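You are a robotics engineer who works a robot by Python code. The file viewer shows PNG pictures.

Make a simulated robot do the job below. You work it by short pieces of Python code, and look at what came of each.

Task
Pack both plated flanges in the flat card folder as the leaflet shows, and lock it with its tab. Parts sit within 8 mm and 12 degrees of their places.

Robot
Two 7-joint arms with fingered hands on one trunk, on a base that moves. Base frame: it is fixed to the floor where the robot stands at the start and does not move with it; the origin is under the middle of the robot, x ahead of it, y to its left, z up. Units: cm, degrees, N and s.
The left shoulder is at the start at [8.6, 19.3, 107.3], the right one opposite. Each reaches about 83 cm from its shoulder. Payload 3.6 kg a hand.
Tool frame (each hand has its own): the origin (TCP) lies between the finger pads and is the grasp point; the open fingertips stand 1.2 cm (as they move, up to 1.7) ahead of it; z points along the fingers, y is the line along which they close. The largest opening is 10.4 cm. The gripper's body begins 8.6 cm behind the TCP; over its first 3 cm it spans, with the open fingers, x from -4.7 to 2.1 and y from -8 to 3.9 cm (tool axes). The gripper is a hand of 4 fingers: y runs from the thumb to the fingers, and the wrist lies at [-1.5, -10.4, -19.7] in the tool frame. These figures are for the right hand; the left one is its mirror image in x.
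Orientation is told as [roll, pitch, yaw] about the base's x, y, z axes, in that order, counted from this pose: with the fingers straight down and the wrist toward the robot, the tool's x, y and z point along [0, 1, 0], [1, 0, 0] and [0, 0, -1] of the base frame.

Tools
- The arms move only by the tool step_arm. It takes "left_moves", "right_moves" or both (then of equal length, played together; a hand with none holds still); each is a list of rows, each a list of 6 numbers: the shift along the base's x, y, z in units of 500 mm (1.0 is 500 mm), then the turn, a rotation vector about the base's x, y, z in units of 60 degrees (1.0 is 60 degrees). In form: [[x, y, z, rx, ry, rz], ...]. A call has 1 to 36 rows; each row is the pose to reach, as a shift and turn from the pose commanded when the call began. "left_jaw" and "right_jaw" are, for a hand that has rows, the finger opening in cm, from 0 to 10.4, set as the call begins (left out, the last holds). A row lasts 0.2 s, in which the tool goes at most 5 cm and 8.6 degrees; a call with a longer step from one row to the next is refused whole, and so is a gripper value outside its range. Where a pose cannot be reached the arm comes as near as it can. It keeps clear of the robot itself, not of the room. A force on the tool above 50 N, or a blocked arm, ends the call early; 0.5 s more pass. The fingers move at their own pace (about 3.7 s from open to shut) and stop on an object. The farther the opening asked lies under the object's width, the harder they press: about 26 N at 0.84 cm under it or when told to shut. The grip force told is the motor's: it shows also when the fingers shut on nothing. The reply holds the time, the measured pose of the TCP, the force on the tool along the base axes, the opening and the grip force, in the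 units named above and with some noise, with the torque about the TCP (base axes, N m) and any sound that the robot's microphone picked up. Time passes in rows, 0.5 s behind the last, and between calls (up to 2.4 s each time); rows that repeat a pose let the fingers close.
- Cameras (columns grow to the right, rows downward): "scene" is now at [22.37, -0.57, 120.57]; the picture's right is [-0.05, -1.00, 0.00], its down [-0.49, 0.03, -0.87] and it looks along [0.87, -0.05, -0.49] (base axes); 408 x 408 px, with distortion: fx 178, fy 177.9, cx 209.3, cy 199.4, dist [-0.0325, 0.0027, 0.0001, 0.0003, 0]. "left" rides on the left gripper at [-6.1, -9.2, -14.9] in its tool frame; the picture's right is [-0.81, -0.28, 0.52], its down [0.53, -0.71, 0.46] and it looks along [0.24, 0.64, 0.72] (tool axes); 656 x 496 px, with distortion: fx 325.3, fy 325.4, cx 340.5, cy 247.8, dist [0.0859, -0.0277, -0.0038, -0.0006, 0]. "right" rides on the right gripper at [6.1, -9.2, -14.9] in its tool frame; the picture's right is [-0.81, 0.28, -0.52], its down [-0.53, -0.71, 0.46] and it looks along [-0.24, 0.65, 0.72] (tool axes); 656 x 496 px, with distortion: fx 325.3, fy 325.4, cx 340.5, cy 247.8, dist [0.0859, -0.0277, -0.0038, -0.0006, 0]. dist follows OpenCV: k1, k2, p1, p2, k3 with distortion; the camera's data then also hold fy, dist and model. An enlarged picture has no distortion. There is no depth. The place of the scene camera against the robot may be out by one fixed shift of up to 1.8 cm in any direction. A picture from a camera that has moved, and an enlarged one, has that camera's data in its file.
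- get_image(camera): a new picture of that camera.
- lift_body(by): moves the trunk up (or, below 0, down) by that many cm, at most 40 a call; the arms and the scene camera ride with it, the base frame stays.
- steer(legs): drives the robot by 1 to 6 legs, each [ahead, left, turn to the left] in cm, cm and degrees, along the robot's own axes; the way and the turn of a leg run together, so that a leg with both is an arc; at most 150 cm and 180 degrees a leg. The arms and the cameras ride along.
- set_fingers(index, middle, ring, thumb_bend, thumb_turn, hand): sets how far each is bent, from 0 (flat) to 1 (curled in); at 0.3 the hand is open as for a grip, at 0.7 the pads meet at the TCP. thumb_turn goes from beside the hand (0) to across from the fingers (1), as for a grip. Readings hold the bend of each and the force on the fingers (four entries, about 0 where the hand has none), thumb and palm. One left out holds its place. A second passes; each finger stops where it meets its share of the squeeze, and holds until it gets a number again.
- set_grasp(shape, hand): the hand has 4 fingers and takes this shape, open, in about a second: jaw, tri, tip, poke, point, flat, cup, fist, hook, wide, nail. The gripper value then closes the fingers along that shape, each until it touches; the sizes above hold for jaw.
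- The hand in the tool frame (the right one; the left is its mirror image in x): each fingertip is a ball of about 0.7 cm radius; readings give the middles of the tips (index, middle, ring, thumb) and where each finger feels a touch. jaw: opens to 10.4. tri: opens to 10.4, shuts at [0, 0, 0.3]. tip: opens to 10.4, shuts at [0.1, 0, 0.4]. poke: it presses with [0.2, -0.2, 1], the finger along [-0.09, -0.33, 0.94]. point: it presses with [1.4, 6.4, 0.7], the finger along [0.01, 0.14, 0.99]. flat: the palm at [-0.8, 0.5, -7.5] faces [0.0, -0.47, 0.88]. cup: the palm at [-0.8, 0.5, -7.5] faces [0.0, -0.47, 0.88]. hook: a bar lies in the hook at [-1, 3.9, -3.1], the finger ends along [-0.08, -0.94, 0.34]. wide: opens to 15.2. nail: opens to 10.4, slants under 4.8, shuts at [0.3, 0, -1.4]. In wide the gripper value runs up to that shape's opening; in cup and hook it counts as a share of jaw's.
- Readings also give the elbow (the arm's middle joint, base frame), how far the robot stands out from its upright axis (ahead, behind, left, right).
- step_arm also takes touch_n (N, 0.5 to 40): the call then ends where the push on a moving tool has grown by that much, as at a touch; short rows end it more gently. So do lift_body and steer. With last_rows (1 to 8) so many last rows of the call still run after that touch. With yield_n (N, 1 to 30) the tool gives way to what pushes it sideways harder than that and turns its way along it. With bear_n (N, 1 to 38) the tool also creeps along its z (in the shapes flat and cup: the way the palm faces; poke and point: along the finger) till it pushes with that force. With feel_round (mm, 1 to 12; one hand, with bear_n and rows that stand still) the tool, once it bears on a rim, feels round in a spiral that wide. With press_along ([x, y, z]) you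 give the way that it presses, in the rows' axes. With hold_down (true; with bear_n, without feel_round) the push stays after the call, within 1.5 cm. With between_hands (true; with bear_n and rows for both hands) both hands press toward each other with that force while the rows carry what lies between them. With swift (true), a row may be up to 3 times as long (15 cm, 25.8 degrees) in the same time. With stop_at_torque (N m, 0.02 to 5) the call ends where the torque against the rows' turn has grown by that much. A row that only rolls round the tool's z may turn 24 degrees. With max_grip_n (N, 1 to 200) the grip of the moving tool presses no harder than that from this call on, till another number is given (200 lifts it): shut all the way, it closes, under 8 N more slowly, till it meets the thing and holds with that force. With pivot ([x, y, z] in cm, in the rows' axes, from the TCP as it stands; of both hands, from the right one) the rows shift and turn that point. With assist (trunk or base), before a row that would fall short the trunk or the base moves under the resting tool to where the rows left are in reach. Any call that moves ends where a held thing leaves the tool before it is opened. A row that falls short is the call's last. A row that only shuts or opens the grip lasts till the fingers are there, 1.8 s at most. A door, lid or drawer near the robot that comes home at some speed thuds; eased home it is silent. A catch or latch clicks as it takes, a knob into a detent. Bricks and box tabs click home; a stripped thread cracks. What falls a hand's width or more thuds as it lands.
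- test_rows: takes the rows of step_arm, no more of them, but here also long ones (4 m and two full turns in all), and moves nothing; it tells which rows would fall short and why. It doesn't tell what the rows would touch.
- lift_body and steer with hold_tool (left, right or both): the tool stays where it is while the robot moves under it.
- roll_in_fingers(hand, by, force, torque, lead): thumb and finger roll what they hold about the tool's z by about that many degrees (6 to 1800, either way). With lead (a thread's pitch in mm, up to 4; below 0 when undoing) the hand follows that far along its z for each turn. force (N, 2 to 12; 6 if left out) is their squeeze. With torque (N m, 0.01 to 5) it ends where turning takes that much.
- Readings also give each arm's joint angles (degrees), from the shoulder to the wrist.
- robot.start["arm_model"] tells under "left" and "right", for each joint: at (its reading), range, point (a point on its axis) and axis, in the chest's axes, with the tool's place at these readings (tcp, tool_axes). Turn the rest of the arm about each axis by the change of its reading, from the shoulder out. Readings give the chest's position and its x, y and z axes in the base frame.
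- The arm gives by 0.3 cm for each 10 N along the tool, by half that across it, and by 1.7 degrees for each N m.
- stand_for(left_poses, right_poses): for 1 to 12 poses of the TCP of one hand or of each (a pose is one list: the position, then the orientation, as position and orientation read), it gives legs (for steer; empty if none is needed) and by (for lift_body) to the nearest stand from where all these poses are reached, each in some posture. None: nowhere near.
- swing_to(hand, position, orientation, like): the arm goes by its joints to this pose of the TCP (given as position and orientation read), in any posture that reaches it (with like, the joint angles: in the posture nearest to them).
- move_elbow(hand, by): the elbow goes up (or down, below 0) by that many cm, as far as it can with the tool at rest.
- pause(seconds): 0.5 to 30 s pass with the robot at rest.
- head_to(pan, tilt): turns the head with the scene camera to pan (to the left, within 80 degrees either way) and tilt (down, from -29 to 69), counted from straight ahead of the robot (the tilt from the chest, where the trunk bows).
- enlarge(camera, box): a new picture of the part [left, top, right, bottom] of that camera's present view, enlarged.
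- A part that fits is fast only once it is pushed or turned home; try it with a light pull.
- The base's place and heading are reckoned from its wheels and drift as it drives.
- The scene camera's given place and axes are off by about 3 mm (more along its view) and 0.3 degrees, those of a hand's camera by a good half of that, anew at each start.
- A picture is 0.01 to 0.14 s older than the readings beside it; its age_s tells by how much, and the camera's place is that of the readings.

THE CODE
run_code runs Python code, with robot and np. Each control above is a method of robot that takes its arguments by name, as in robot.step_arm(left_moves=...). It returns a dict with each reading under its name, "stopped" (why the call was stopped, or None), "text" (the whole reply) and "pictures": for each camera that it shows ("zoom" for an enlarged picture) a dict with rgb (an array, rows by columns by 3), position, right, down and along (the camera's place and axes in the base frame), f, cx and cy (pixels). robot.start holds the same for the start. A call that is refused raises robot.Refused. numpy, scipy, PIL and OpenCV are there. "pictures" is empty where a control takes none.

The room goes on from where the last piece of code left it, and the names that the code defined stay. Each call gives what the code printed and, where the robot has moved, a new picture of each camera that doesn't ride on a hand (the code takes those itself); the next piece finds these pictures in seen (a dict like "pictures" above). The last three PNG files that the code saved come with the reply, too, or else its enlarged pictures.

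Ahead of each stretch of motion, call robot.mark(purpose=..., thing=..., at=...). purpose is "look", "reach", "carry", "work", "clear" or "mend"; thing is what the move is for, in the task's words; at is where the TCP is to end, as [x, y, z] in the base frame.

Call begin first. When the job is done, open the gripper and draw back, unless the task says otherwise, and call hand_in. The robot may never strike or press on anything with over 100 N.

Request:
begin()

```text
The code runs in /workdir/runs/start0.
time: 0.0
left_position: [55.77, 16.87, 107.11]
left_orientation: [0.0, 0.0, 0.0]
left_contact_force: [-0.9, -0.2, 0.1]
left_wrist_torque: [0.01, -0.02, 0.01]
left_width: 10.39
left_grip_force: 0.1
left_shape: jaw
left_bend: [0.3, 0.3, 0.3, 0.3, 0.97]
left_finger forces: [0.1, 0.0, 0.0, 0.0, 0.0, 0.0]
left_fingertips: [[-0.57, 5.86, 0.31], [1.08, 5.91, 0.38], [2.83, 5.97, -0.06], [0.02, -6.0, 0.18]]
left_joint angles: [116.0, 35.0, -39.1, 104.3, 57.1, -115.2, 45.2]
left_elbow: [35.39, 35.49, 105.84]
right_position: [41.2, -25.54, 109.32]
right_orientation: [0.0, -0.1, 0.1]
right_contact_force: [-0.3, 0.5, -0.2]
right_wrist_torque: [-0.01, -0.03, -0.01]
right_width: 10.35
right_grip_force: 0.0
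right_shape: jaw
right_bend: [0.3, 0.3, 0.3, 0.3, 0.97]
right_finger forces: [0.1, 0.0, 0.0, 0.0, 0.0, 0.0]
right_fingertips: [[0.59, 5.81, 0.27], [-1.16, 5.95, 0.4], [-2.84, 5.99, -0.03], [0.02, -5.85, 0.26]]
right_joint angles: [120.4, 63.7, -33.2, 127.2, -92.6, 115.2, -125.7]
right_elbow: [23.97, -46.23, 108.84]
trunk travel left (down, up): [-30.2, 23.4]
robot x, y, heading: [0.16, -0.04, 0.4]
stands out: [63.3, 28.4, 43.4, 54.2]
chest position: [7.04, -0.02, 108.39]
chest axes: [[0.8278, 0.0, -0.561], [0.0, 1.0, 0.0], [0.561, 0.0, 0.8278]]
head pan, tilt: [-3.1, 29.4]
at 0 s; pictures: scene
```

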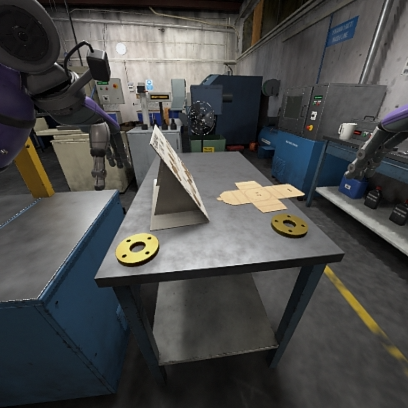

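```python
from PIL import Image
import cv2
print(robot.start.keys())
print(robot.start['arm_model'])
p=robot.start['pictures']['scene']
print({k:v for k,v in p.items() if k!='rgb'})
def save(p,name):
    Image.fromarray(np.asarray(p['rgb']).astype(np.uint8)).save(name)
z1=robot.enlarge(camera='scene',box=[90,100,350,300])['pictures']['zoom']
z2=robot.enlarge(camera='scene',box=[210,150,320,250])['pictures']['zoom']
z3=robot.enlarge(camera='scene',box=[110,115,230,275])['pictures']['zoom']
print({k:(v if k!='rgb' else v.shape) for k,v in z2.items()})
```

```text
dict_keys(['stopped', 'text', 'time', 'left_position', 'left_orientation', 'left_contact_force', 'left_wrist_torque', 'left_width', 'left_grip_force', 'left_shape', 'left_bend', 'left_finger forces', 'left_fingertips', 'left_joint angles', 'left_elbow', 'right_position', 'right_orientation', 'right_contact_force', 'right_wrist_torque', 'right_width', 'right_grip_force', 'right_shape', 'right_bend', 'right_finger forces', 'right_fingertips', 'right_joint angles', 'right_elbow', 'trunk travel left (down, up)', 'robot x, y, heading', 'stands out', 'chest position', 'chest axes', 'head pan, tilt', 'pictures', 'arm_model'])
{'left': {'at': [115.97, 34.95, -39.1, 104.26, 57.11, -115.17, 45.2], 'range': [[-66.0, 170.0], [-23.0, 147.0], [-147.0, 147.0], [2.0, 144.0], [-164.0, 164.0], [-115.0, 115.0], [-172.0, 172.0]], 'point': [[2.0, 12.46, 0.0], [2.0, 19.26, 0.0], [8.9, 24.62, 3.36], [24.95, 35.63, 13.69], [25.21, 30.96, 22.15], [21.37, 18.38, 36.67], [26.58, 18.38, 34.89]], 'axis': [[0.0, -1.0, 0.0], [-0.4379, 0.0, 0.899], [-0.7369, -0.5729, -0.3589], [0.6759, -0.6361, -0.3724], [0.1961, 0.6422, -0.7411], [-0.2295, -0.7047, -0.6714], [-0.9462, 0.0, 0.3235]], 'slides': [False, False, False, False, False, False, False],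 'tcp': [41.08, 16.88, 26.2], 'tool_axes': [[0.0, 1.0, 0.0], [0.8278, 0.0, 0.561], [0.561, 0.0, -0.8278]]}, 'right': {'at': [120.4, 63.66, -33.17, 127.2, -92.58, 115.16, -125.69], 'range': [[-66.0, 170.0], [-23.0, 147.0], [-147.0, 147.0], [2.0, 144.0], [-164.0, 164.0], [-115.0, 115.0], [-172.0, 172.0]], 'point': [[2.0, -12.46, 0.0], [2.0, -19.26, 0.0], [5.58, -27.65, 2.1], [13.94, -46.51, 9.83], [12.69, -41.39, 17.93], [8.15, -26.99, 30.41], [13.35, -26.99, 28.63]], 'axis': [[0.0, -1.0, 0.0], [0.506, 0.0, -0.8626], [0.3827, -0.8962, 0.2245], [-0.9239, -0.3714, 0.0923], [-0.2319, 0.7352, 0.637], [-0.2625, 0.5832, -0.7687], [0.9464, 0.0001, -0.3231]], 'slides': [False, False, False, False, False, False, False], 'tcp': [27.86, -25.49, 19.95], 'tool_axes': [[-0.0002, 1.0, -0.0002], [0.8276, 0.0003, 0.5614], [0.5614, -0.0001, -0.8276]]}}
{'position': array([ 22.37,  -0.57, 120.57]), 'right': array([-0.0532, -0.9986,  0.    ]), 'down': array([-0.4895,  0.0261, -0.8716]), 'along': array([ 0.8704, -0.0464, -0.4902]), 'f': 178.0, 'cx': 209.3, 'cy': 199.4, 'fy': 177.9, 'dist': array([-0.0325,  0.0027,  0.0001,  0.0003,  0.    ]), 'model': 'radial', 'age_s': 0.047}
{'position': array([ 22.37,  -0.57, 120.57]), 'right': array([-0.0532, -0.9986,  0.    ]), 'down': array([-0.4895,  0.0261, -0.8716]), 'along': array([ 0.8704, -0.0464, -0.4902]), 'f': 650.8, 'cx': -2.7, 'cy': 201.6, 'age_s': 0.047, 'rgb': (408, 408, 3)}
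at 0 s; pictures: 002_zoom.png, 003_zoom.png, 004_zoom.png
```

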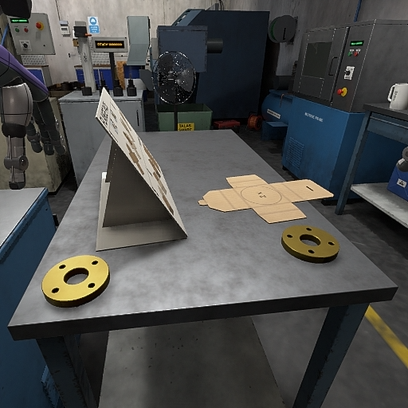

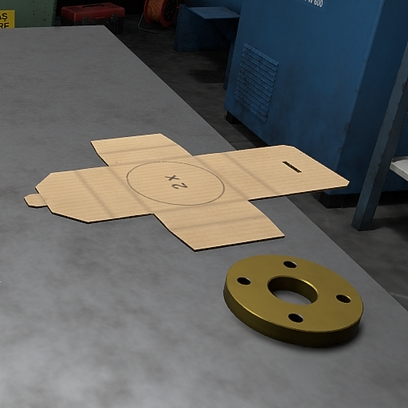

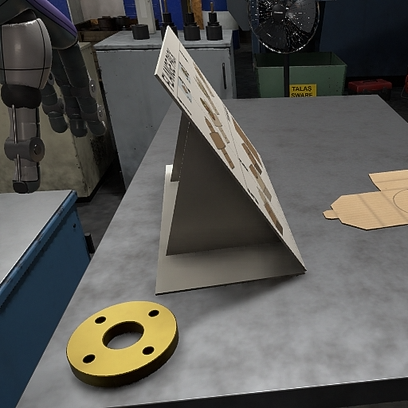

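```python
pl=robot.get_image(camera='left')['pictures']['left']
pr=robot.get_image(camera='right')['pictures']['right']
save(pl,'l.png');save(pr,'r.png')
for p in (pl,pr): print({k:v for k,v in p.items() if k!='rgb'})
z=robot.enlarge(camera='scene',box=[140,120,220,230])['pictures']['zoom']
save(z,'z.png')
```

```text
{'position': array([ 46.51,  10.72, 121.95]), 'right': array([-0.2738, -0.8106, -0.5177]), 'down': array([-0.7137,  0.5321, -0.4557]), 'along': array([ 0.6447,  0.2447, -0.7241]), 'f': 325.3, 'cx': 340.5, 'cy': 247.8, 'fy': 325.4, 'dist': array([ 0.0859, -0.0277, -0.0038, -0.0006,  0.    ]), 'model': 'radial', 'age_s': 0.035}
{'position': array([ 31.88, -19.29, 124.25]), 'right': array([ 0.2763, -0.8103,  0.5169]), 'down': array([-0.7122, -0.5337, -0.456 ]), 'along': array([ 0.6453, -0.2421, -0.7245]), 'f': 325.3, 'cx': 340.5, 'cy': 247.8, 'fy': 325.4, 'dist': array([ 0.0859, -0.0277, -0.0038, -0.0006,  0.    ]), 'model': 'radial', 'age_s': 0.035}
at 0 s; pictures: l.png, r.png, z.png
```

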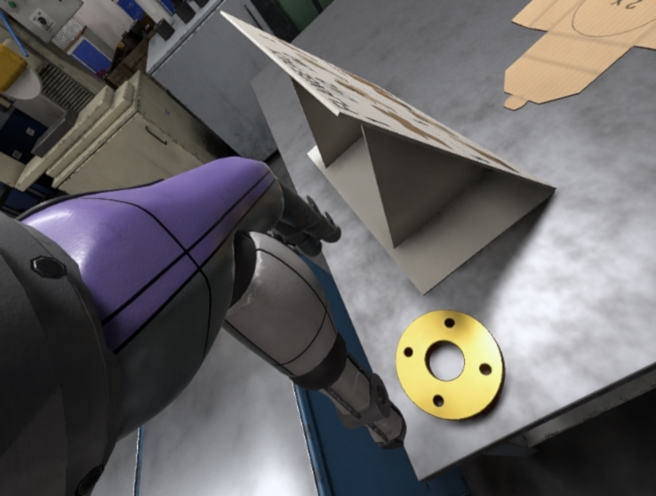

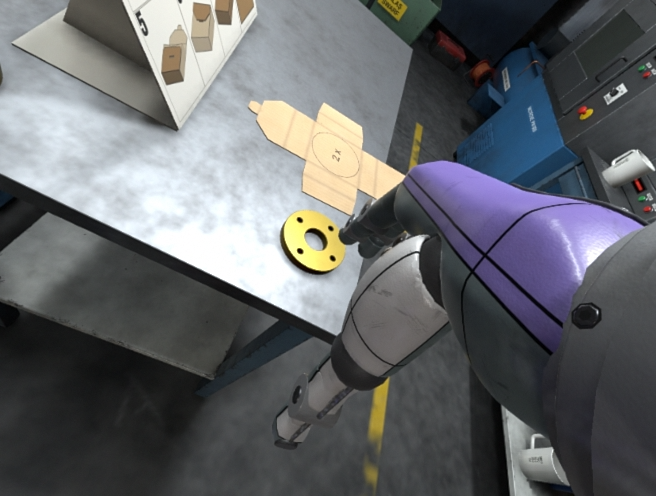

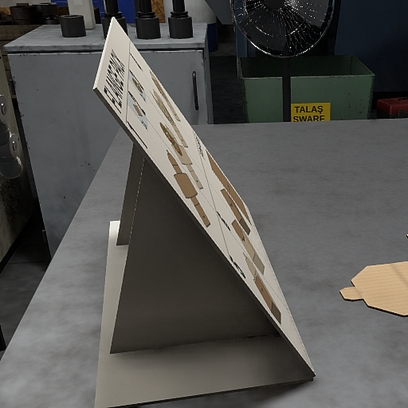

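```python
def ray(p,u,v):
    fx=p['f'];fy=p.get('fy',fx)
    if 'dist' in p and p['dist'] is not None:
        K=np.array([[fx,0,p['cx']],[0,fy,p['cy']],[0,0,1.]])
        x,y=cv2.undistortPoints(np.array([[[u,v]]],float),K,np.array(p['dist'],float))[0,0]
    else:
        x=(u-p['cx'])/fx;y=(v-p['cy'])/fy
    d=np.array(p['along'])+x*np.array(p['right'])+y*np.array(p['down'])
    return np.array(p['position'],float),d/np.linalg.norm(d)
def onz(p,u,v,z):
    o,d=ray(p,u,v);return o+d*(z-o[2])/d[2]
def tri(*obs):
    A=np.zeros((3,3));b=np.zeros(3);rs=[]
    for p,u,v in obs:
        o,d=ray(p,u,v);M=np.eye(3)-np.outer(d,d);A+=M;b+=M@o;rs.append((o,M))
    X=np.linalg.solve(A,b)
    return X,[round(float(np.linalg.norm(M@(X-o))),2) for o,M in rs]
def proj(p,X):
    X=np.atleast_2d(np.array(X,float))-np.array(p['position'])
    z=X@np.array(p['along']);x=X@np.array(p['right'])/z;y=X@np.array(p['down'])/z
    if 'dist' in p and p['dist'] is not None:
        k1,k2,p1,p2,k3=p['dist'];r2=x*x+y*y;s=1+k1*r2+k2*r2**2+k3*r2**3
        x,y=x*s+2*p1*x*y+p2*(r2+2*x*x),y*s+p1*(r2+2*y*y)+2*p2*x*y
    return np.stack([p['f']*x+p['cx'],p.get('fy',p['f'])*y+p['cy']],1)
def rect(p,O,U,V,w,h,s):
    # O origin top-left, U right dir, V down dir, w,h cm, s px/cm
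    a,b=np.meshgrid(np.arange(int(w*s))/s,np.arange(int(h*s))/s)
    X=np.array(O)+a[...,None]*np.array(U)+b[...,None]*np.array(V)
    uv=proj(p,X.reshape(-1,3)).reshape(a.shape+(2,)).astype(np.float32)
    return cv2.remap(np.asarray(p['rgb']).astype(np.uint8),uv[...,0],uv[...,1],cv2.INTER_CUBIC)
def zoom(cam,box): return robot.enlarge(camera=cam,box=[int(round(b)) for b in box])['pictures']['zoom']
def pic(cam): return robot.get_image(camera=cam)['pictures'][cam]
np.set_printoptions(precision=2,suppress=True,linewidth=150)
ps=robot.start['pictures']['scene']
print('leaflet corner',tri((z3,305,272),(pl,555,189),(pr,178,130)))
print('base corner',tri((z3,156,293),(pl,423,294),(pr,12,43)))
print('tab',tri((z2,25,199),(pl,507,106),(pr,250,104)))
print('flangeR',tri((z2,293,290),(pr,315.5,239)))
print('flangeL',tri((z3,123,335),(pl,445,360)))
za=zoom('right',[120,0,280,130]);zb=zoom('right',[235,85,415,225]); zc=zoom('left',[200,0,570,220])
```

```text
leaflet corner (array([68.58, -3.05, 85.62]), [0.48, 0.17, 0.5])
base corner (array([65.1 , 15.08, 85.82]), [0.47, 0.19, 0.54])
tab (array([83.71, -6.93, 85.56]), [0.61, 0.14, 0.68])
flangeR (array([ 63.26, -27.05,  88.18]), [0.46, 0.46])
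flangeL (array([56.88, 16.19, 87.69]), [0.09, 0.09])
at 0 s; pictures: 008_zoom.png, 009_zoom.png, 010_zoom.png
```

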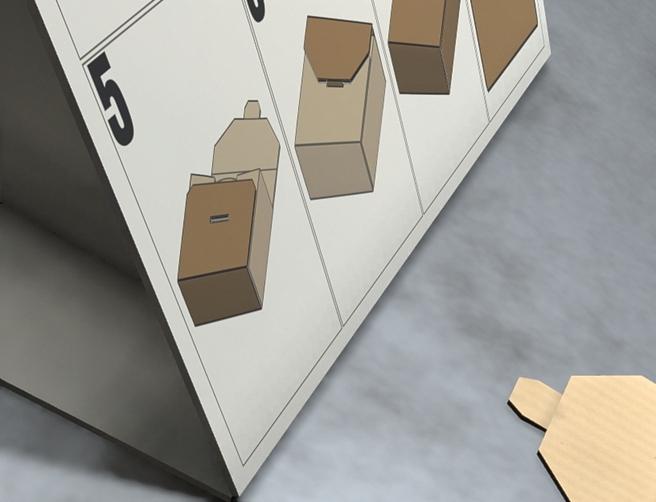

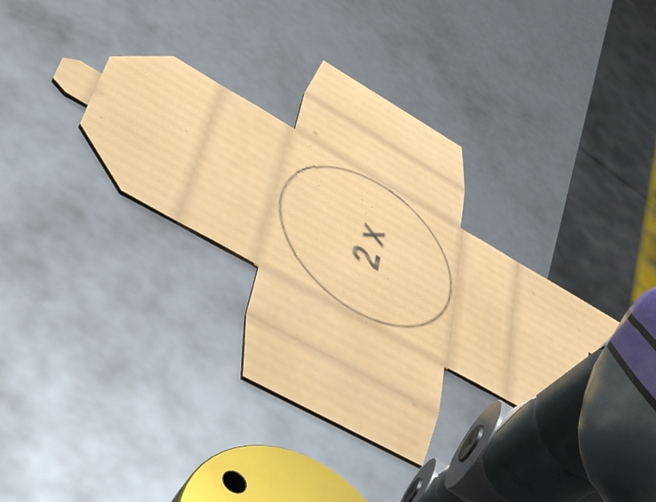

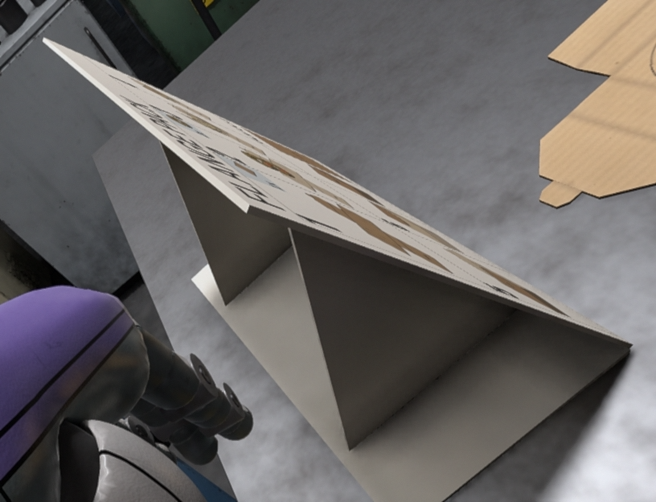

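```python
zz=zoom('scene',[0,60,408,408])
def top(p,x0,x1,y0,y1,z,s,grid=10):
    im=rect(p,[x1,y1,z],[0,-1,0],[-1,0,0],y1-y0,x1-x0,s).copy()
    if grid:
        for x in np.arange(np.ceil(x0/grid)*grid,x1,grid):
            r=int((x1-x)*s);cv2.line(im,(0,r),(12,r),(255,0,0),1);cv2.putText(im,'%g'%x,(12,r+4),0,0.4,(255,0,0),1)
            for y in np.arange(np.ceil(y0/grid)*grid,y1,grid):
                cv2.circle(im,(int((y1-y)*s),r),1,(255,0,0),-1)
        for y in np.arange(np.ceil(y0/grid)*grid,y1,grid):
            c=int((y1-y)*s);cv2.line(im,(c,0),(c,12),(255,0,0),1);cv2.putText(im,'%g'%y,(c-10,24),0,0.4,(255,0,0),1)
    return im
Image.fromarray(top(z1,40,180,-70,50,85.6,6)).save('top.png')
Image.fromarray(top(ps,20,300,-220,80,0,3,20)).save('floor.png')
# leaflet plane
A=tri((z,93,88),(zc,248,206))[0];B=tri((z,114,18),(zc,44,39))[0];C=np.array([68.58,-3.05,85.8])
print(A,B,C,tri((z,93,88),(zc,248,206)),tri((z,114,18),(zc,44,39)))
U=(B-A);w=np.linalg.norm(U);U/=w;V=C-A;h=np.linalg.norm(V);V/=h;print(w,h,U,V,U@V)
zu=zoom('scene',[143,122,208,187])
im=rect(zu,A-2*U-2*V,U,V,w+4,h+4,20);Image.fromarray(im).save('leaf.png')
```

```text
[ 64.83  11.12 111.7 ] [105.33  18.26 111.26] [68.58 -3.05 85.8 ] (array([ 64.83,  11.12, 111.7 ]), [0.27, 0.27]) (array([105.33,  18.26, 111.26]), [0.21, 0.21])
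41.12973496010593 29.76640380843175 [ 0.98  0.17 -0.01] [ 0.13 -0.48 -0.87] 0.05077984622005697
at 0 s; pictures: top.png, floor.png, leaf.png
```

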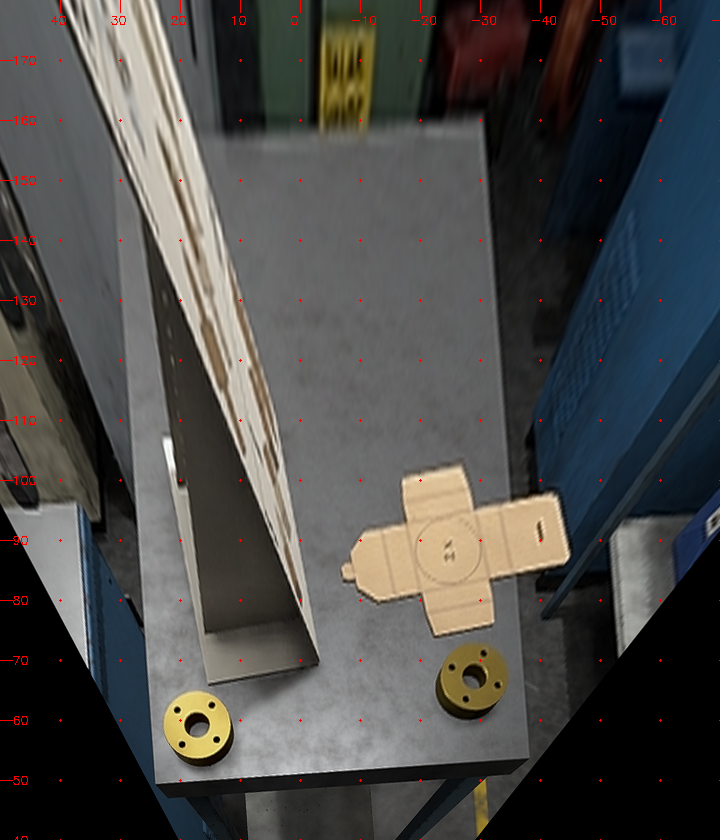

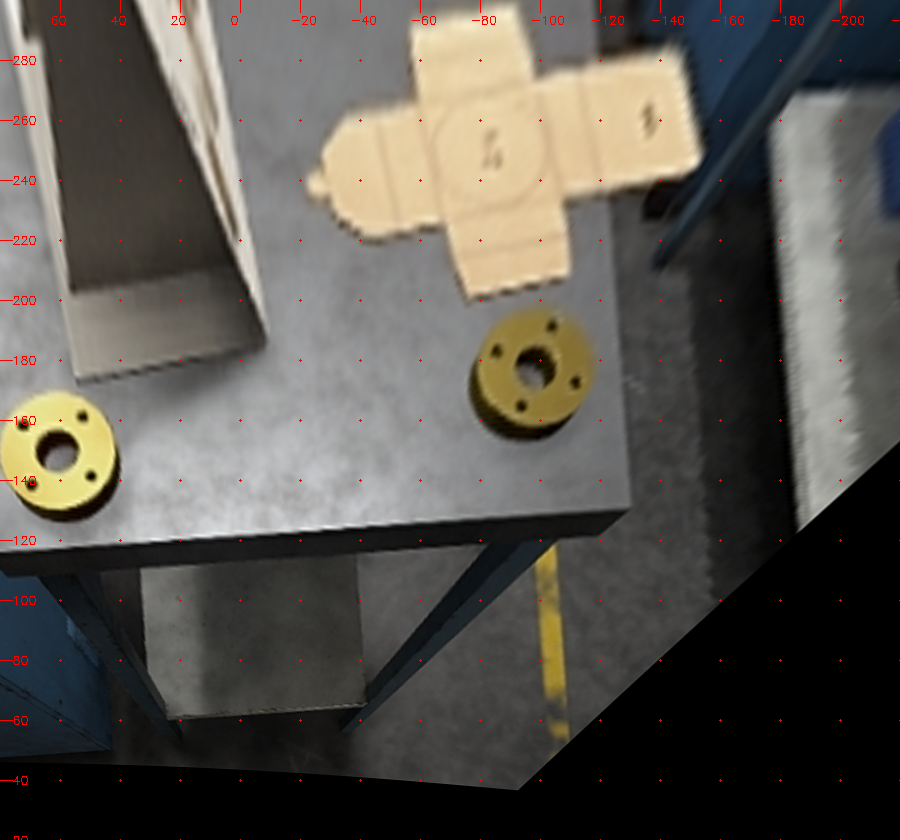

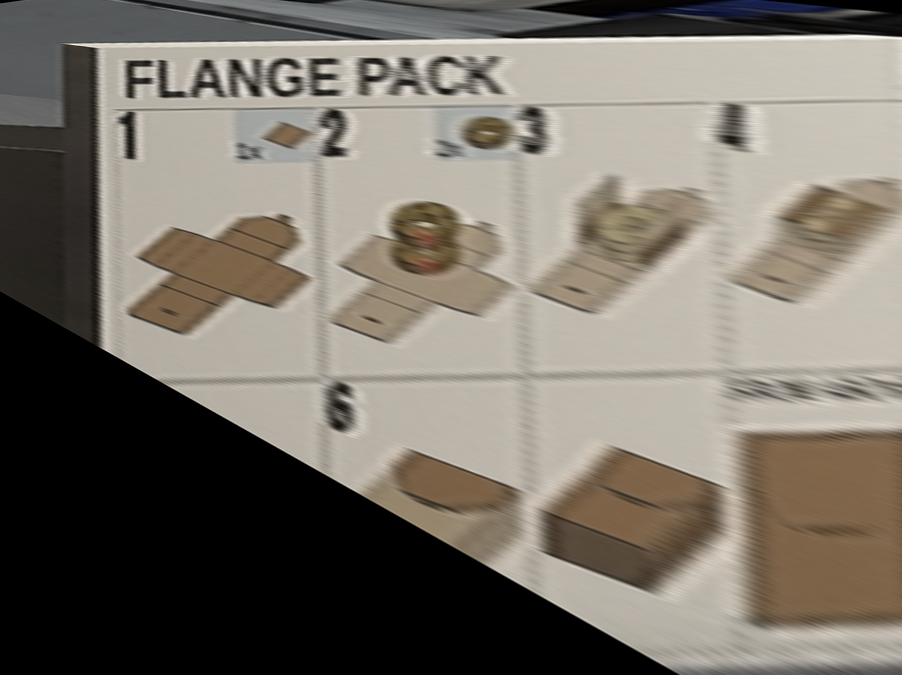

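```python
s1=zoom('scene',[212,170,262,220]);s2=zoom('scene',[256,170,306,220])
r1=zoom('right',[240,88,350,171]);r2=zoom('right',[285,135,395,218]);r3=zoom('right',[260,200,370,283])
l1=zoom('left',[495,0,655,121]);l2=zoom('left',[370,305,530,426])
s3=zoom('scene',[264,201,314,251]);s4=zoom('scene',[112,225,162,275])
Image.fromarray(np.hstack([s1['rgb'],s2['rgb']])).resize((1632,816),Image.LANCZOS).save('a.png')
Image.fromarray(np.vstack([np.hstack([r1['rgb'],r2['rgb']]),np.hstack([l1['rgb'][:490],r3['rgb'][:490]])])).save('b.png')
Image.fromarray(np.hstack([s3['rgb'],s4['rgb']])).resize((1632,816),Image.LANCZOS).save('c.png')
print([q['rgb'].shape for q in (s1,r1,r2,l1,r3,l2)])
```

```text
[(408, 408, 3), (502, 656, 3), (502, 656, 3), (502, 656, 3), (502, 656, 3), (502, 656, 3)]
at 0 s; pictures: a.png, b.png, c.png
```

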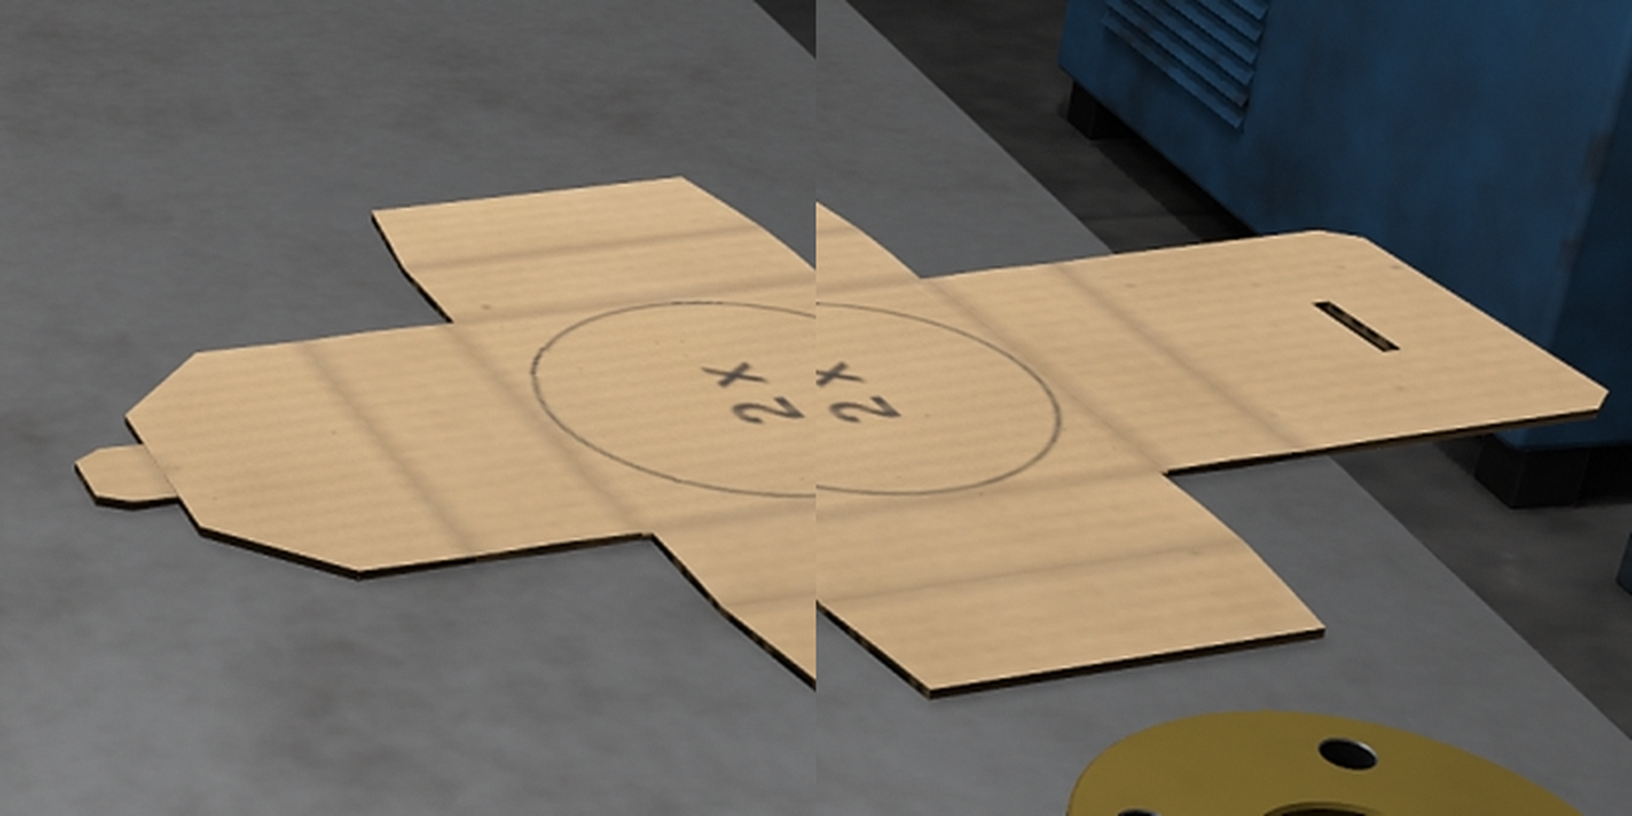

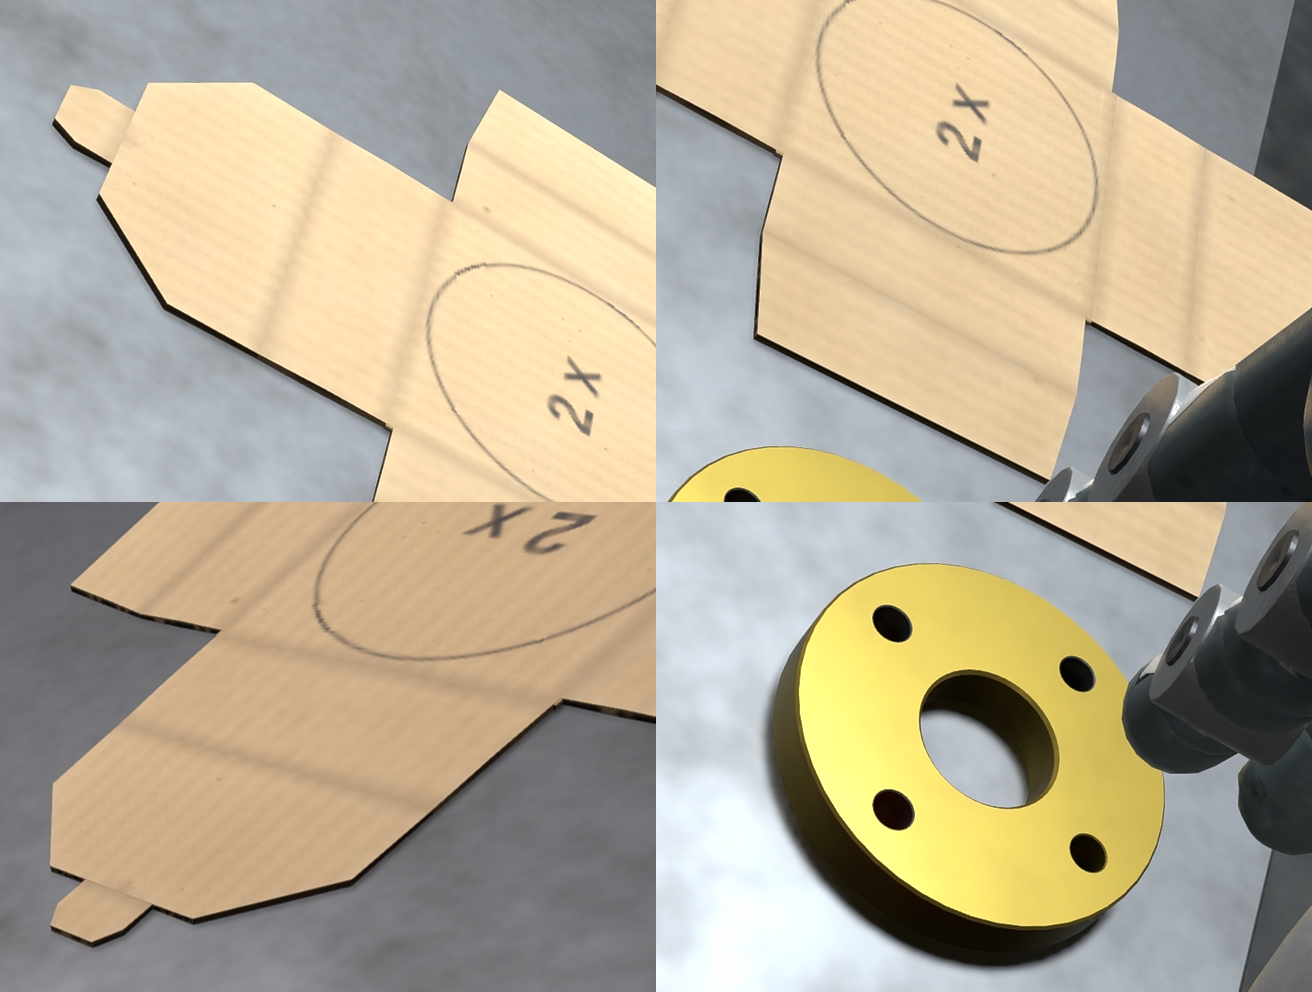

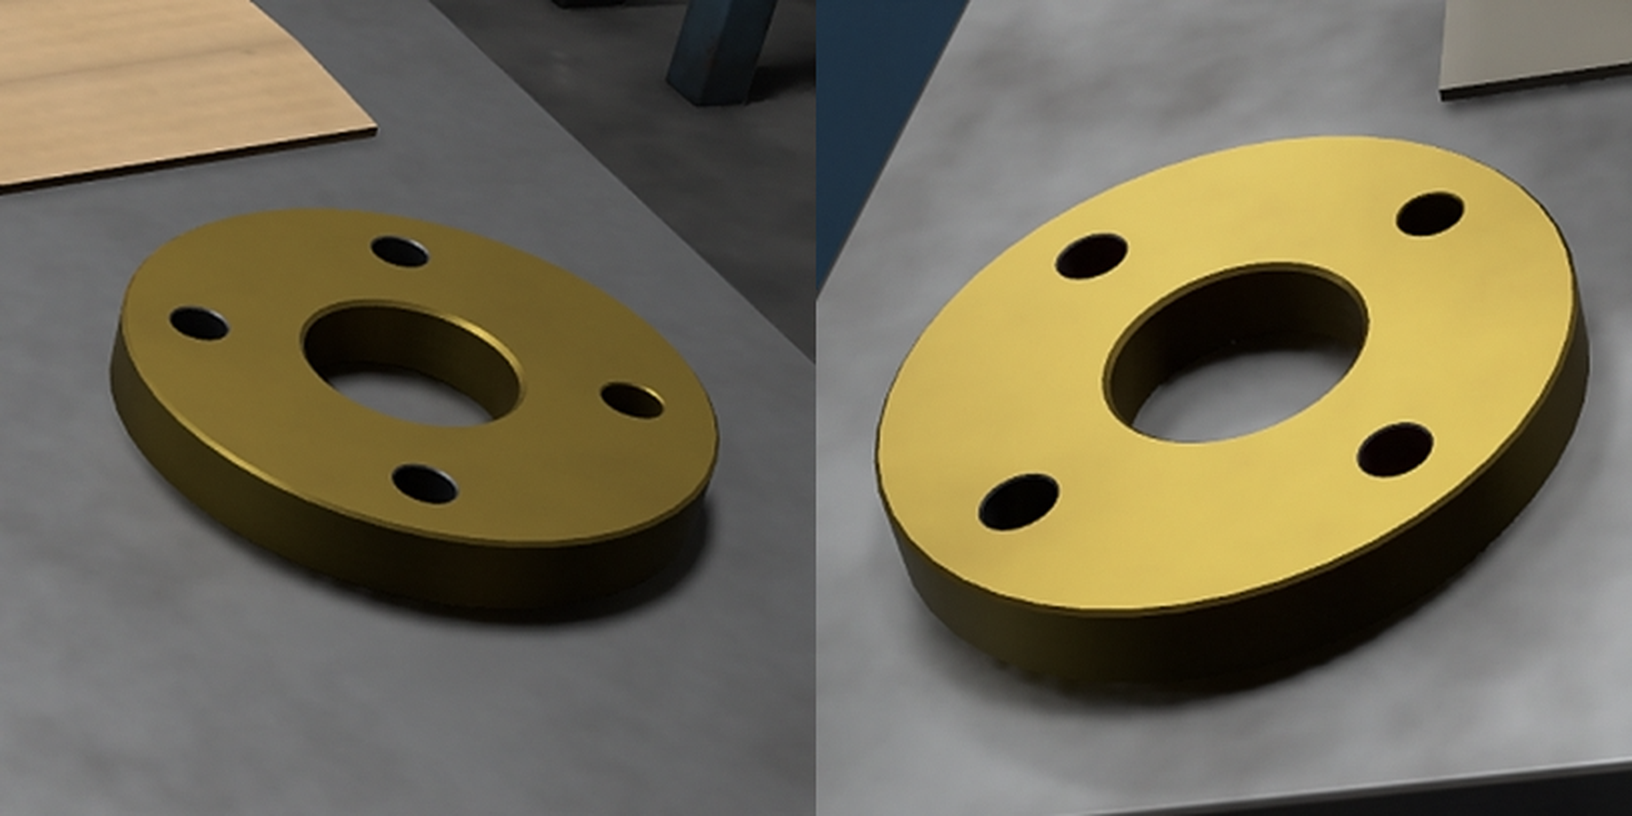

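```python
from scipy.optimize import least_squares
from scipy.spatial.transform import Rotation as Rot
def H(u,v,off=0): return ((u-off+0.5)/2-0.5,(v+0.5)/2-0.5)
def holes(p,thr=45,amin=150,amax=4000):
    g=np.asarray(p['rgb']).max(2);n,lab,st,ce=cv2.connectedComponentsWithStats((g<thr).astype(np.uint8))
    return [(ce[i].round(1).tolist(),int(st[i,4])) for i in range(1,n) if amin<st[i,4]<amax]
print(holes(l2,70))
save(l2,'a.png')
pts={
'tabA':[('s',s1,*H(75,464)),('r',r1,53,121),('l',l1,93,941-502)],
'tabB':[('s',s1,*H(97,501)),('r',r1,72,143),('l',l1,127,930-502)],
'lidN':[('s',s1,*H(201,527)),('r',r1,98,195),('l',l1,193,918-502)],
'lidF':[('s',s1,*H(125,414)),('r',r1,149,83),('l',l1,51,866-502)],
'shN':[('s',s1,*H(359,571)),('r',r1,166,303),('l',l1,353,879-502)],
'shF':[('s',s1,*H(196,353)),('r',r1,253,83),('l',l1,53,784-502)],
'inF':[('s',s1,*H(454,322)),('r',r1,453,202),('l',l1,219,630-502)],
'inN':[('s',s1,*H(651,534)),('r',r1,391,428),('l',l1,563,700-502)],
'farL':[('s',s1,*H(372,212)),('r',r1,500,90),('l',l1,71,585-502)],
'nearL':[('s',s2,*H(930,689,816)),('r',r2,757-656,333)],
'nearR':[('s',s2,*H(1325,628,816)),('r',r3,1202-656,596-502)],
'inNR':[('s',s2,*H(1164,471,816)),('r',r2,1086-656,319)],
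'h1':[('s',s3,*H(199,323)),('r',r3,892-656,623-502)],
'h2':[('s',s3,*H(400,251)),('r',r3,1077-656,674-502)],
'h3':[('s',s3,*H(632,399)),('r',r3,1088-656,853-502)],
'h4':[('s',s3,*H(426,483)),('r',r3,893-656,809-502)],
'leafC':[('s',z3,305,272),('l',pl,555,189),('r',pr,178,130)],
'leafA':[('s',z,93,88),('l',zc,248,206)],
}
for k,o in pts.items():
    print(k,tri(*[a[1:] for a in o]), tri(*[a[1:] for a in o if a[0]!='s']) if len(o)==3 else '')
```

```text
[([331.1, 76.8], 1409), ([160.8, 199.0], 1273), ([473.1, 262.5], 1683), ([280.0, 394.4], 1621), ([639.3, 493.0], 618)]
tabA (array([82.11, -6.9 , 86.19]), [1.01, 0.91, 0.25]) (array([82.87, -7.17, 84.88]), [0.21, 0.21])
tabB (array([81.98, -7.66, 85.7 ]), [0.77, 0.66, 0.13]) (array([82.35, -8.01, 84.99]), [0.18, 0.18])
lidN (array([80.91, -9.44, 85.56]), [0.54, 0.51, 0.19]) (array([81.29, -9.5 , 84.85]), [0.19, 0.19])
lidF (array([86.63, -8.27, 85.6 ]), [0.52, 0.45, 0.19]) (array([87.06, -8.33, 84.92]), [0.13, 0.13])
shN (array([ 78.62, -12.81,  85.61]), [0.54, 0.49, 0.2]) (array([ 78.96, -12.9 ,  84.91]), [0.16, 0.16])
shF (array([ 90.07, -10.51,  85.55]), [0.5, 0.46, 0.16]) (array([ 90.51, -10.59,  84.91]), [0.16, 0.16])
inF (array([ 91.77, -17.76,  85.43]), [0.51, 0.48, 0.16]) (array([ 92.2, -17.9,  84.8]), [0.18, 0.18])
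inN (array([ 80.04, -20.03,  85.52]), [0.55, 0.49, 0.2]) (array([ 80.39, -20.21,  84.83]), [0.16, 0.16])
farL (array([ 99.03, -16.87,  85.51]), [0.47, 0.43, 0.12]) (array([ 99.48, -17.01,  84.95]), [0.15, 0.15])
nearL (array([ 71.85, -21.93,  86.56]), [0.5, 0.5]) 
nearR (array([ 73.98, -31.52,  86.45]), [0.49, 0.49]) 
inNR (array([ 80.85, -30.56,  86.59]), [0.5, 0.5]) 
h1 (array([ 64.97, -23.68,  87.94]), [0.49, 0.49]) 
h2 (array([ 67.03, -28.56,  88.  ]), [0.51, 0.51]) 
h3 (array([ 61.97, -30.6 ,  88.17]), [0.51, 0.51]) 
h4 (array([ 59.88, -25.75,  88.15]), [0.48, 0.48]) 
leafC (array([68.58, -3.05, 85.62]), [0.48, 0.17, 0.5]) (array([68.81, -3.03, 84.93]), [0.19, 0.19])
leafA (array([ 64.83,  11.12, 111.7 ]), [0.27, 0.27])
at 0 s; pictures: a.png
```

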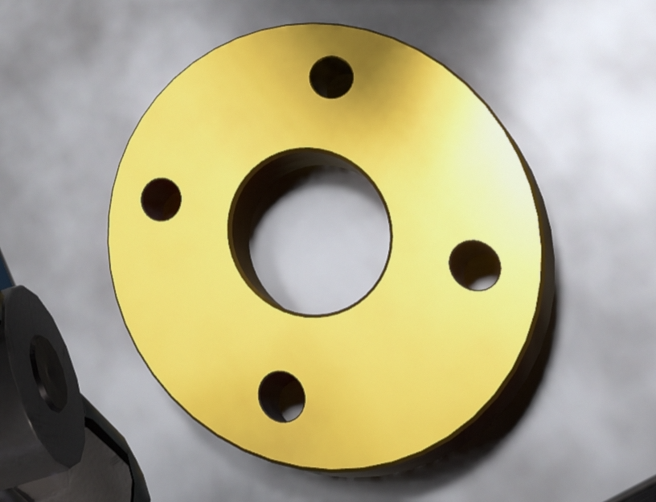

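```python
pts.pop('tabA');pts.pop('tabB')
pts.update({'g1':[('s',s4,*H(1430,214,816)),('l',l2,331.1,76.8)],'g2':[('s',s4,*H(1092,256,816)),('l',l2,160.8,199)],
'g3':[('s',s4,*H(1019,502,816)),('l',l2,281.5,396.5)],'g4':[('s',s4,*H(1396,450,816)),('l',l2,474.5,265.5)]})
def adj(p,t,r):
    q=dict(p);R=Rot.from_rotvec(np.radians(r)).as_matrix()
    q['position']=np.array(p['position'])+t
    for k in('right','down','along'):q[k]=R@np.array(p[k])
    return q
keys=list(pts);X0=np.array([tri(*[a[1:] for a in pts[k]])[0] for k in keys])
flat=['lidN','lidF','shN','shF','inF','inN','farL','nearL','nearR','inNR']
def res(x):
    c={'s':x[0:6],'l':x[6:12],'r':x[12:18]};X=x[20:].reshape(-1,3);o=[]
    for k,P in zip(keys,X):
        for cam,p,u,v in pts[k]:
            q=adj(p,c[cam][:3],c[cam][3:]);o+=list((proj(q,P)[0]-[u,v])/1.0)
        if k in flat:o.append((P[2]-x[18])/0.03)
        if k[0] in 'gh':o.append((P[2]-x[19])/0.03)
    o+=list(x[0:3]/1.0)+list(x[3:6]/0.3)+list(x[6:9]/0.18)+list(x[9:12]/0.18)+list(x[12:15]/0.18)+list(x[15:18]/0.18)
    return np.array(o)
sol=least_squares(res,np.r_[np.zeros(18),85,87,X0.ravel()]);x=sol.x
print(sol.cost,x[:18].reshape(3,6),x[18:20]);X=dict(zip(keys,x[20:].reshape(-1,3)))
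for k in keys:print(k,X[k])
cal={'s':x[0:6].copy(),'l':x[6:12].copy(),'r':x[12:18].copy()}
FR=np.mean([X['h%d'%i] for i in (1,2,3,4)],0);FL=np.mean([X['g%d'%i] for i in (1,2,3,4)],0);print(FR,FL)
a_=lambda p,c:adj(p,cal[c][:3],cal[c][3:])
ZC=x[18];ZF=x[19]
for uv in [(108,240),(320,23),(541,255),(335,469),(228,230),(392,238)]:
    P=onz(a_(l2,'l'),*uv,ZF);print(np.linalg.norm(P-FL))
im=np.maximum(top(a_(s1,'s'),68,106,-48,-4,ZC,25,5),top(a_(s2,'s'),68,106,-48,-4,ZC,25,5));Image.fromarray(im).save('a.png')
```

```text
10.344058168957508 [[-0.84  0.24 -0.88  0.1  -0.2  -0.22]
 [-0.13  0.04 -0.01  0.02  0.07  0.  ]
 [ 0.16 -0.05  0.04 -0.06 -0.01 -0.01]] [84.79 86.15]
lidN [81.34 -9.56 84.78]
lidF [87.2  -8.39 84.79]
shN [ 79.04 -12.98  84.8 ]
shF [ 90.64 -10.66  84.79]
inF [ 92.21 -17.96  84.77]
inN [ 80.41 -20.27  84.78]
farL [ 99.66 -17.1   84.8 ]
nearL [ 73.29 -22.39  84.79]
nearR [ 75.39 -32.33  84.78]
inNR [ 82.68 -31.4   84.8 ]
h1 [ 66.22 -24.23  86.15]
h2 [ 68.41 -29.35  86.15]
h3 [ 63.29 -31.55  86.15]
h4 [ 61.09 -26.44  86.16]
leafC [68.87 -3.07 84.8 ]
leafA [ 65.86  11.44 110.81]
g1 [60.33 14.27 86.15]
g2 [59.58 19.81 86.15]
g3 [54.04 19.06 86.15]
g4 [54.79 13.53 86.15]
[ 64.75 -27.89  86.15] [57.19 16.67 86.15]
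5.3577780013881116
5.371528921800987
5.34486185100126
5.354804927083565
2.0339574373094673
2.0499756522872308
at 0 s; pictures: a.png
```

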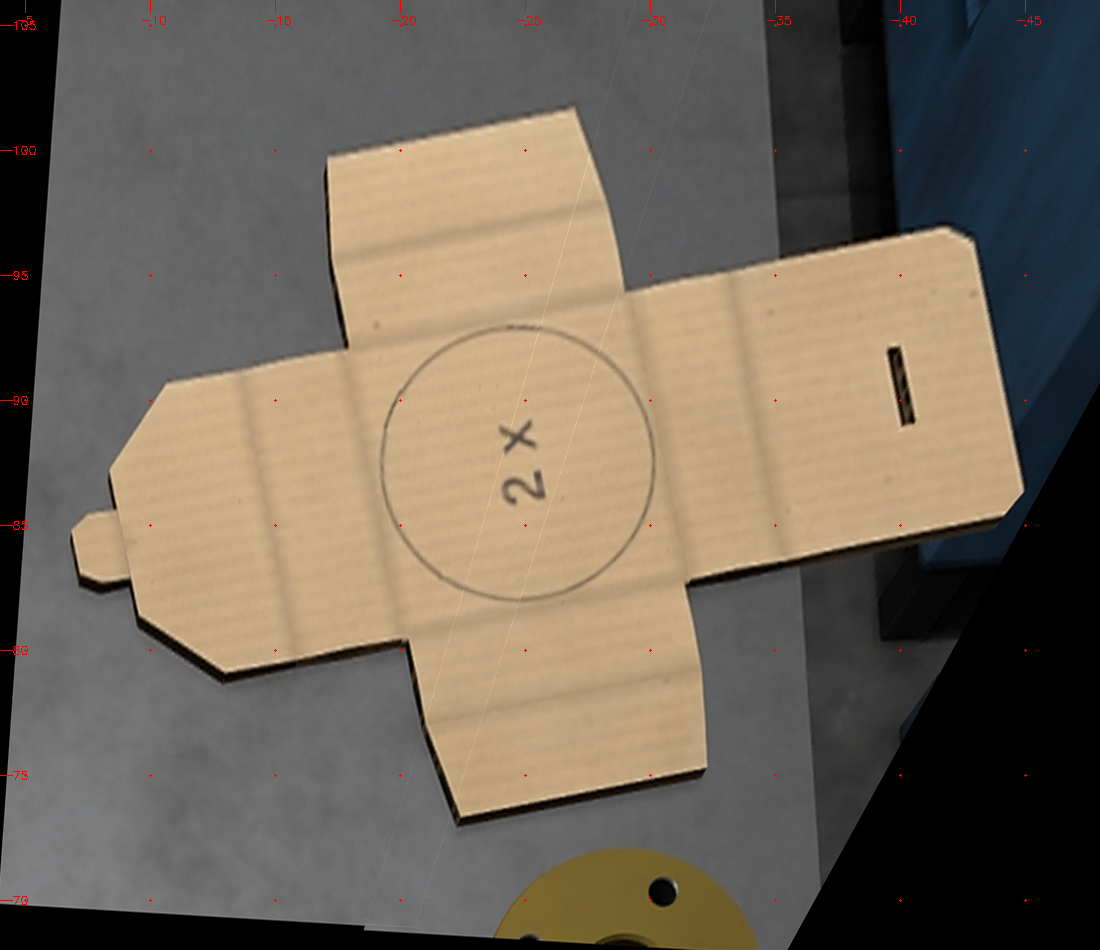

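```python
h1=zoom('scene',[70,115,150,195]);h2=zoom('scene',[335,110,408,183]);h3=zoom('scene',[280,100,408,300])
Image.fromarray(np.hstack([h1['rgb'],h2['rgb']])).resize((1632,816),Image.LANCZOS).save('a.png')
h4=zoom('right',[230,330,400,460]);h5=zoom('right',[325,180,435,263]);h6=zoom('left',[250,175,360,258]);h7=zoom('left',[280,340,440,461])
Image.fromarray(np.vstack([np.hstack([h4['rgb'],h5['rgb']]),np.hstack([h6['rgb'],h7['rgb']])])).save('b.png')
th=np.radians(11.4);U0=np.array([np.cos(th),np.sin(th),0]);V0=np.array([-np.sin(th),np.cos(th),0]);C0=np.array([87.5,-24.7,ZC])
im=np.maximum(rect(a_(s1,'s'),C0-15*U0+20*V0,U0,-V0,30,41,25),rect(a_(s2,'s'),C0-15*U0+20*V0,U0,-V0,30,41,25)).copy()
for i in range(0,31):
    for j in range(0,42):
        cv2.circle(im,(i*25,j*25),2 if (i%5==0 and j%5==0) else 0,(255,0,0),-1)
Image.fromarray(im).save('c.png')
```

```text
at 0 s; pictures: a.png, b.png, c.png
```

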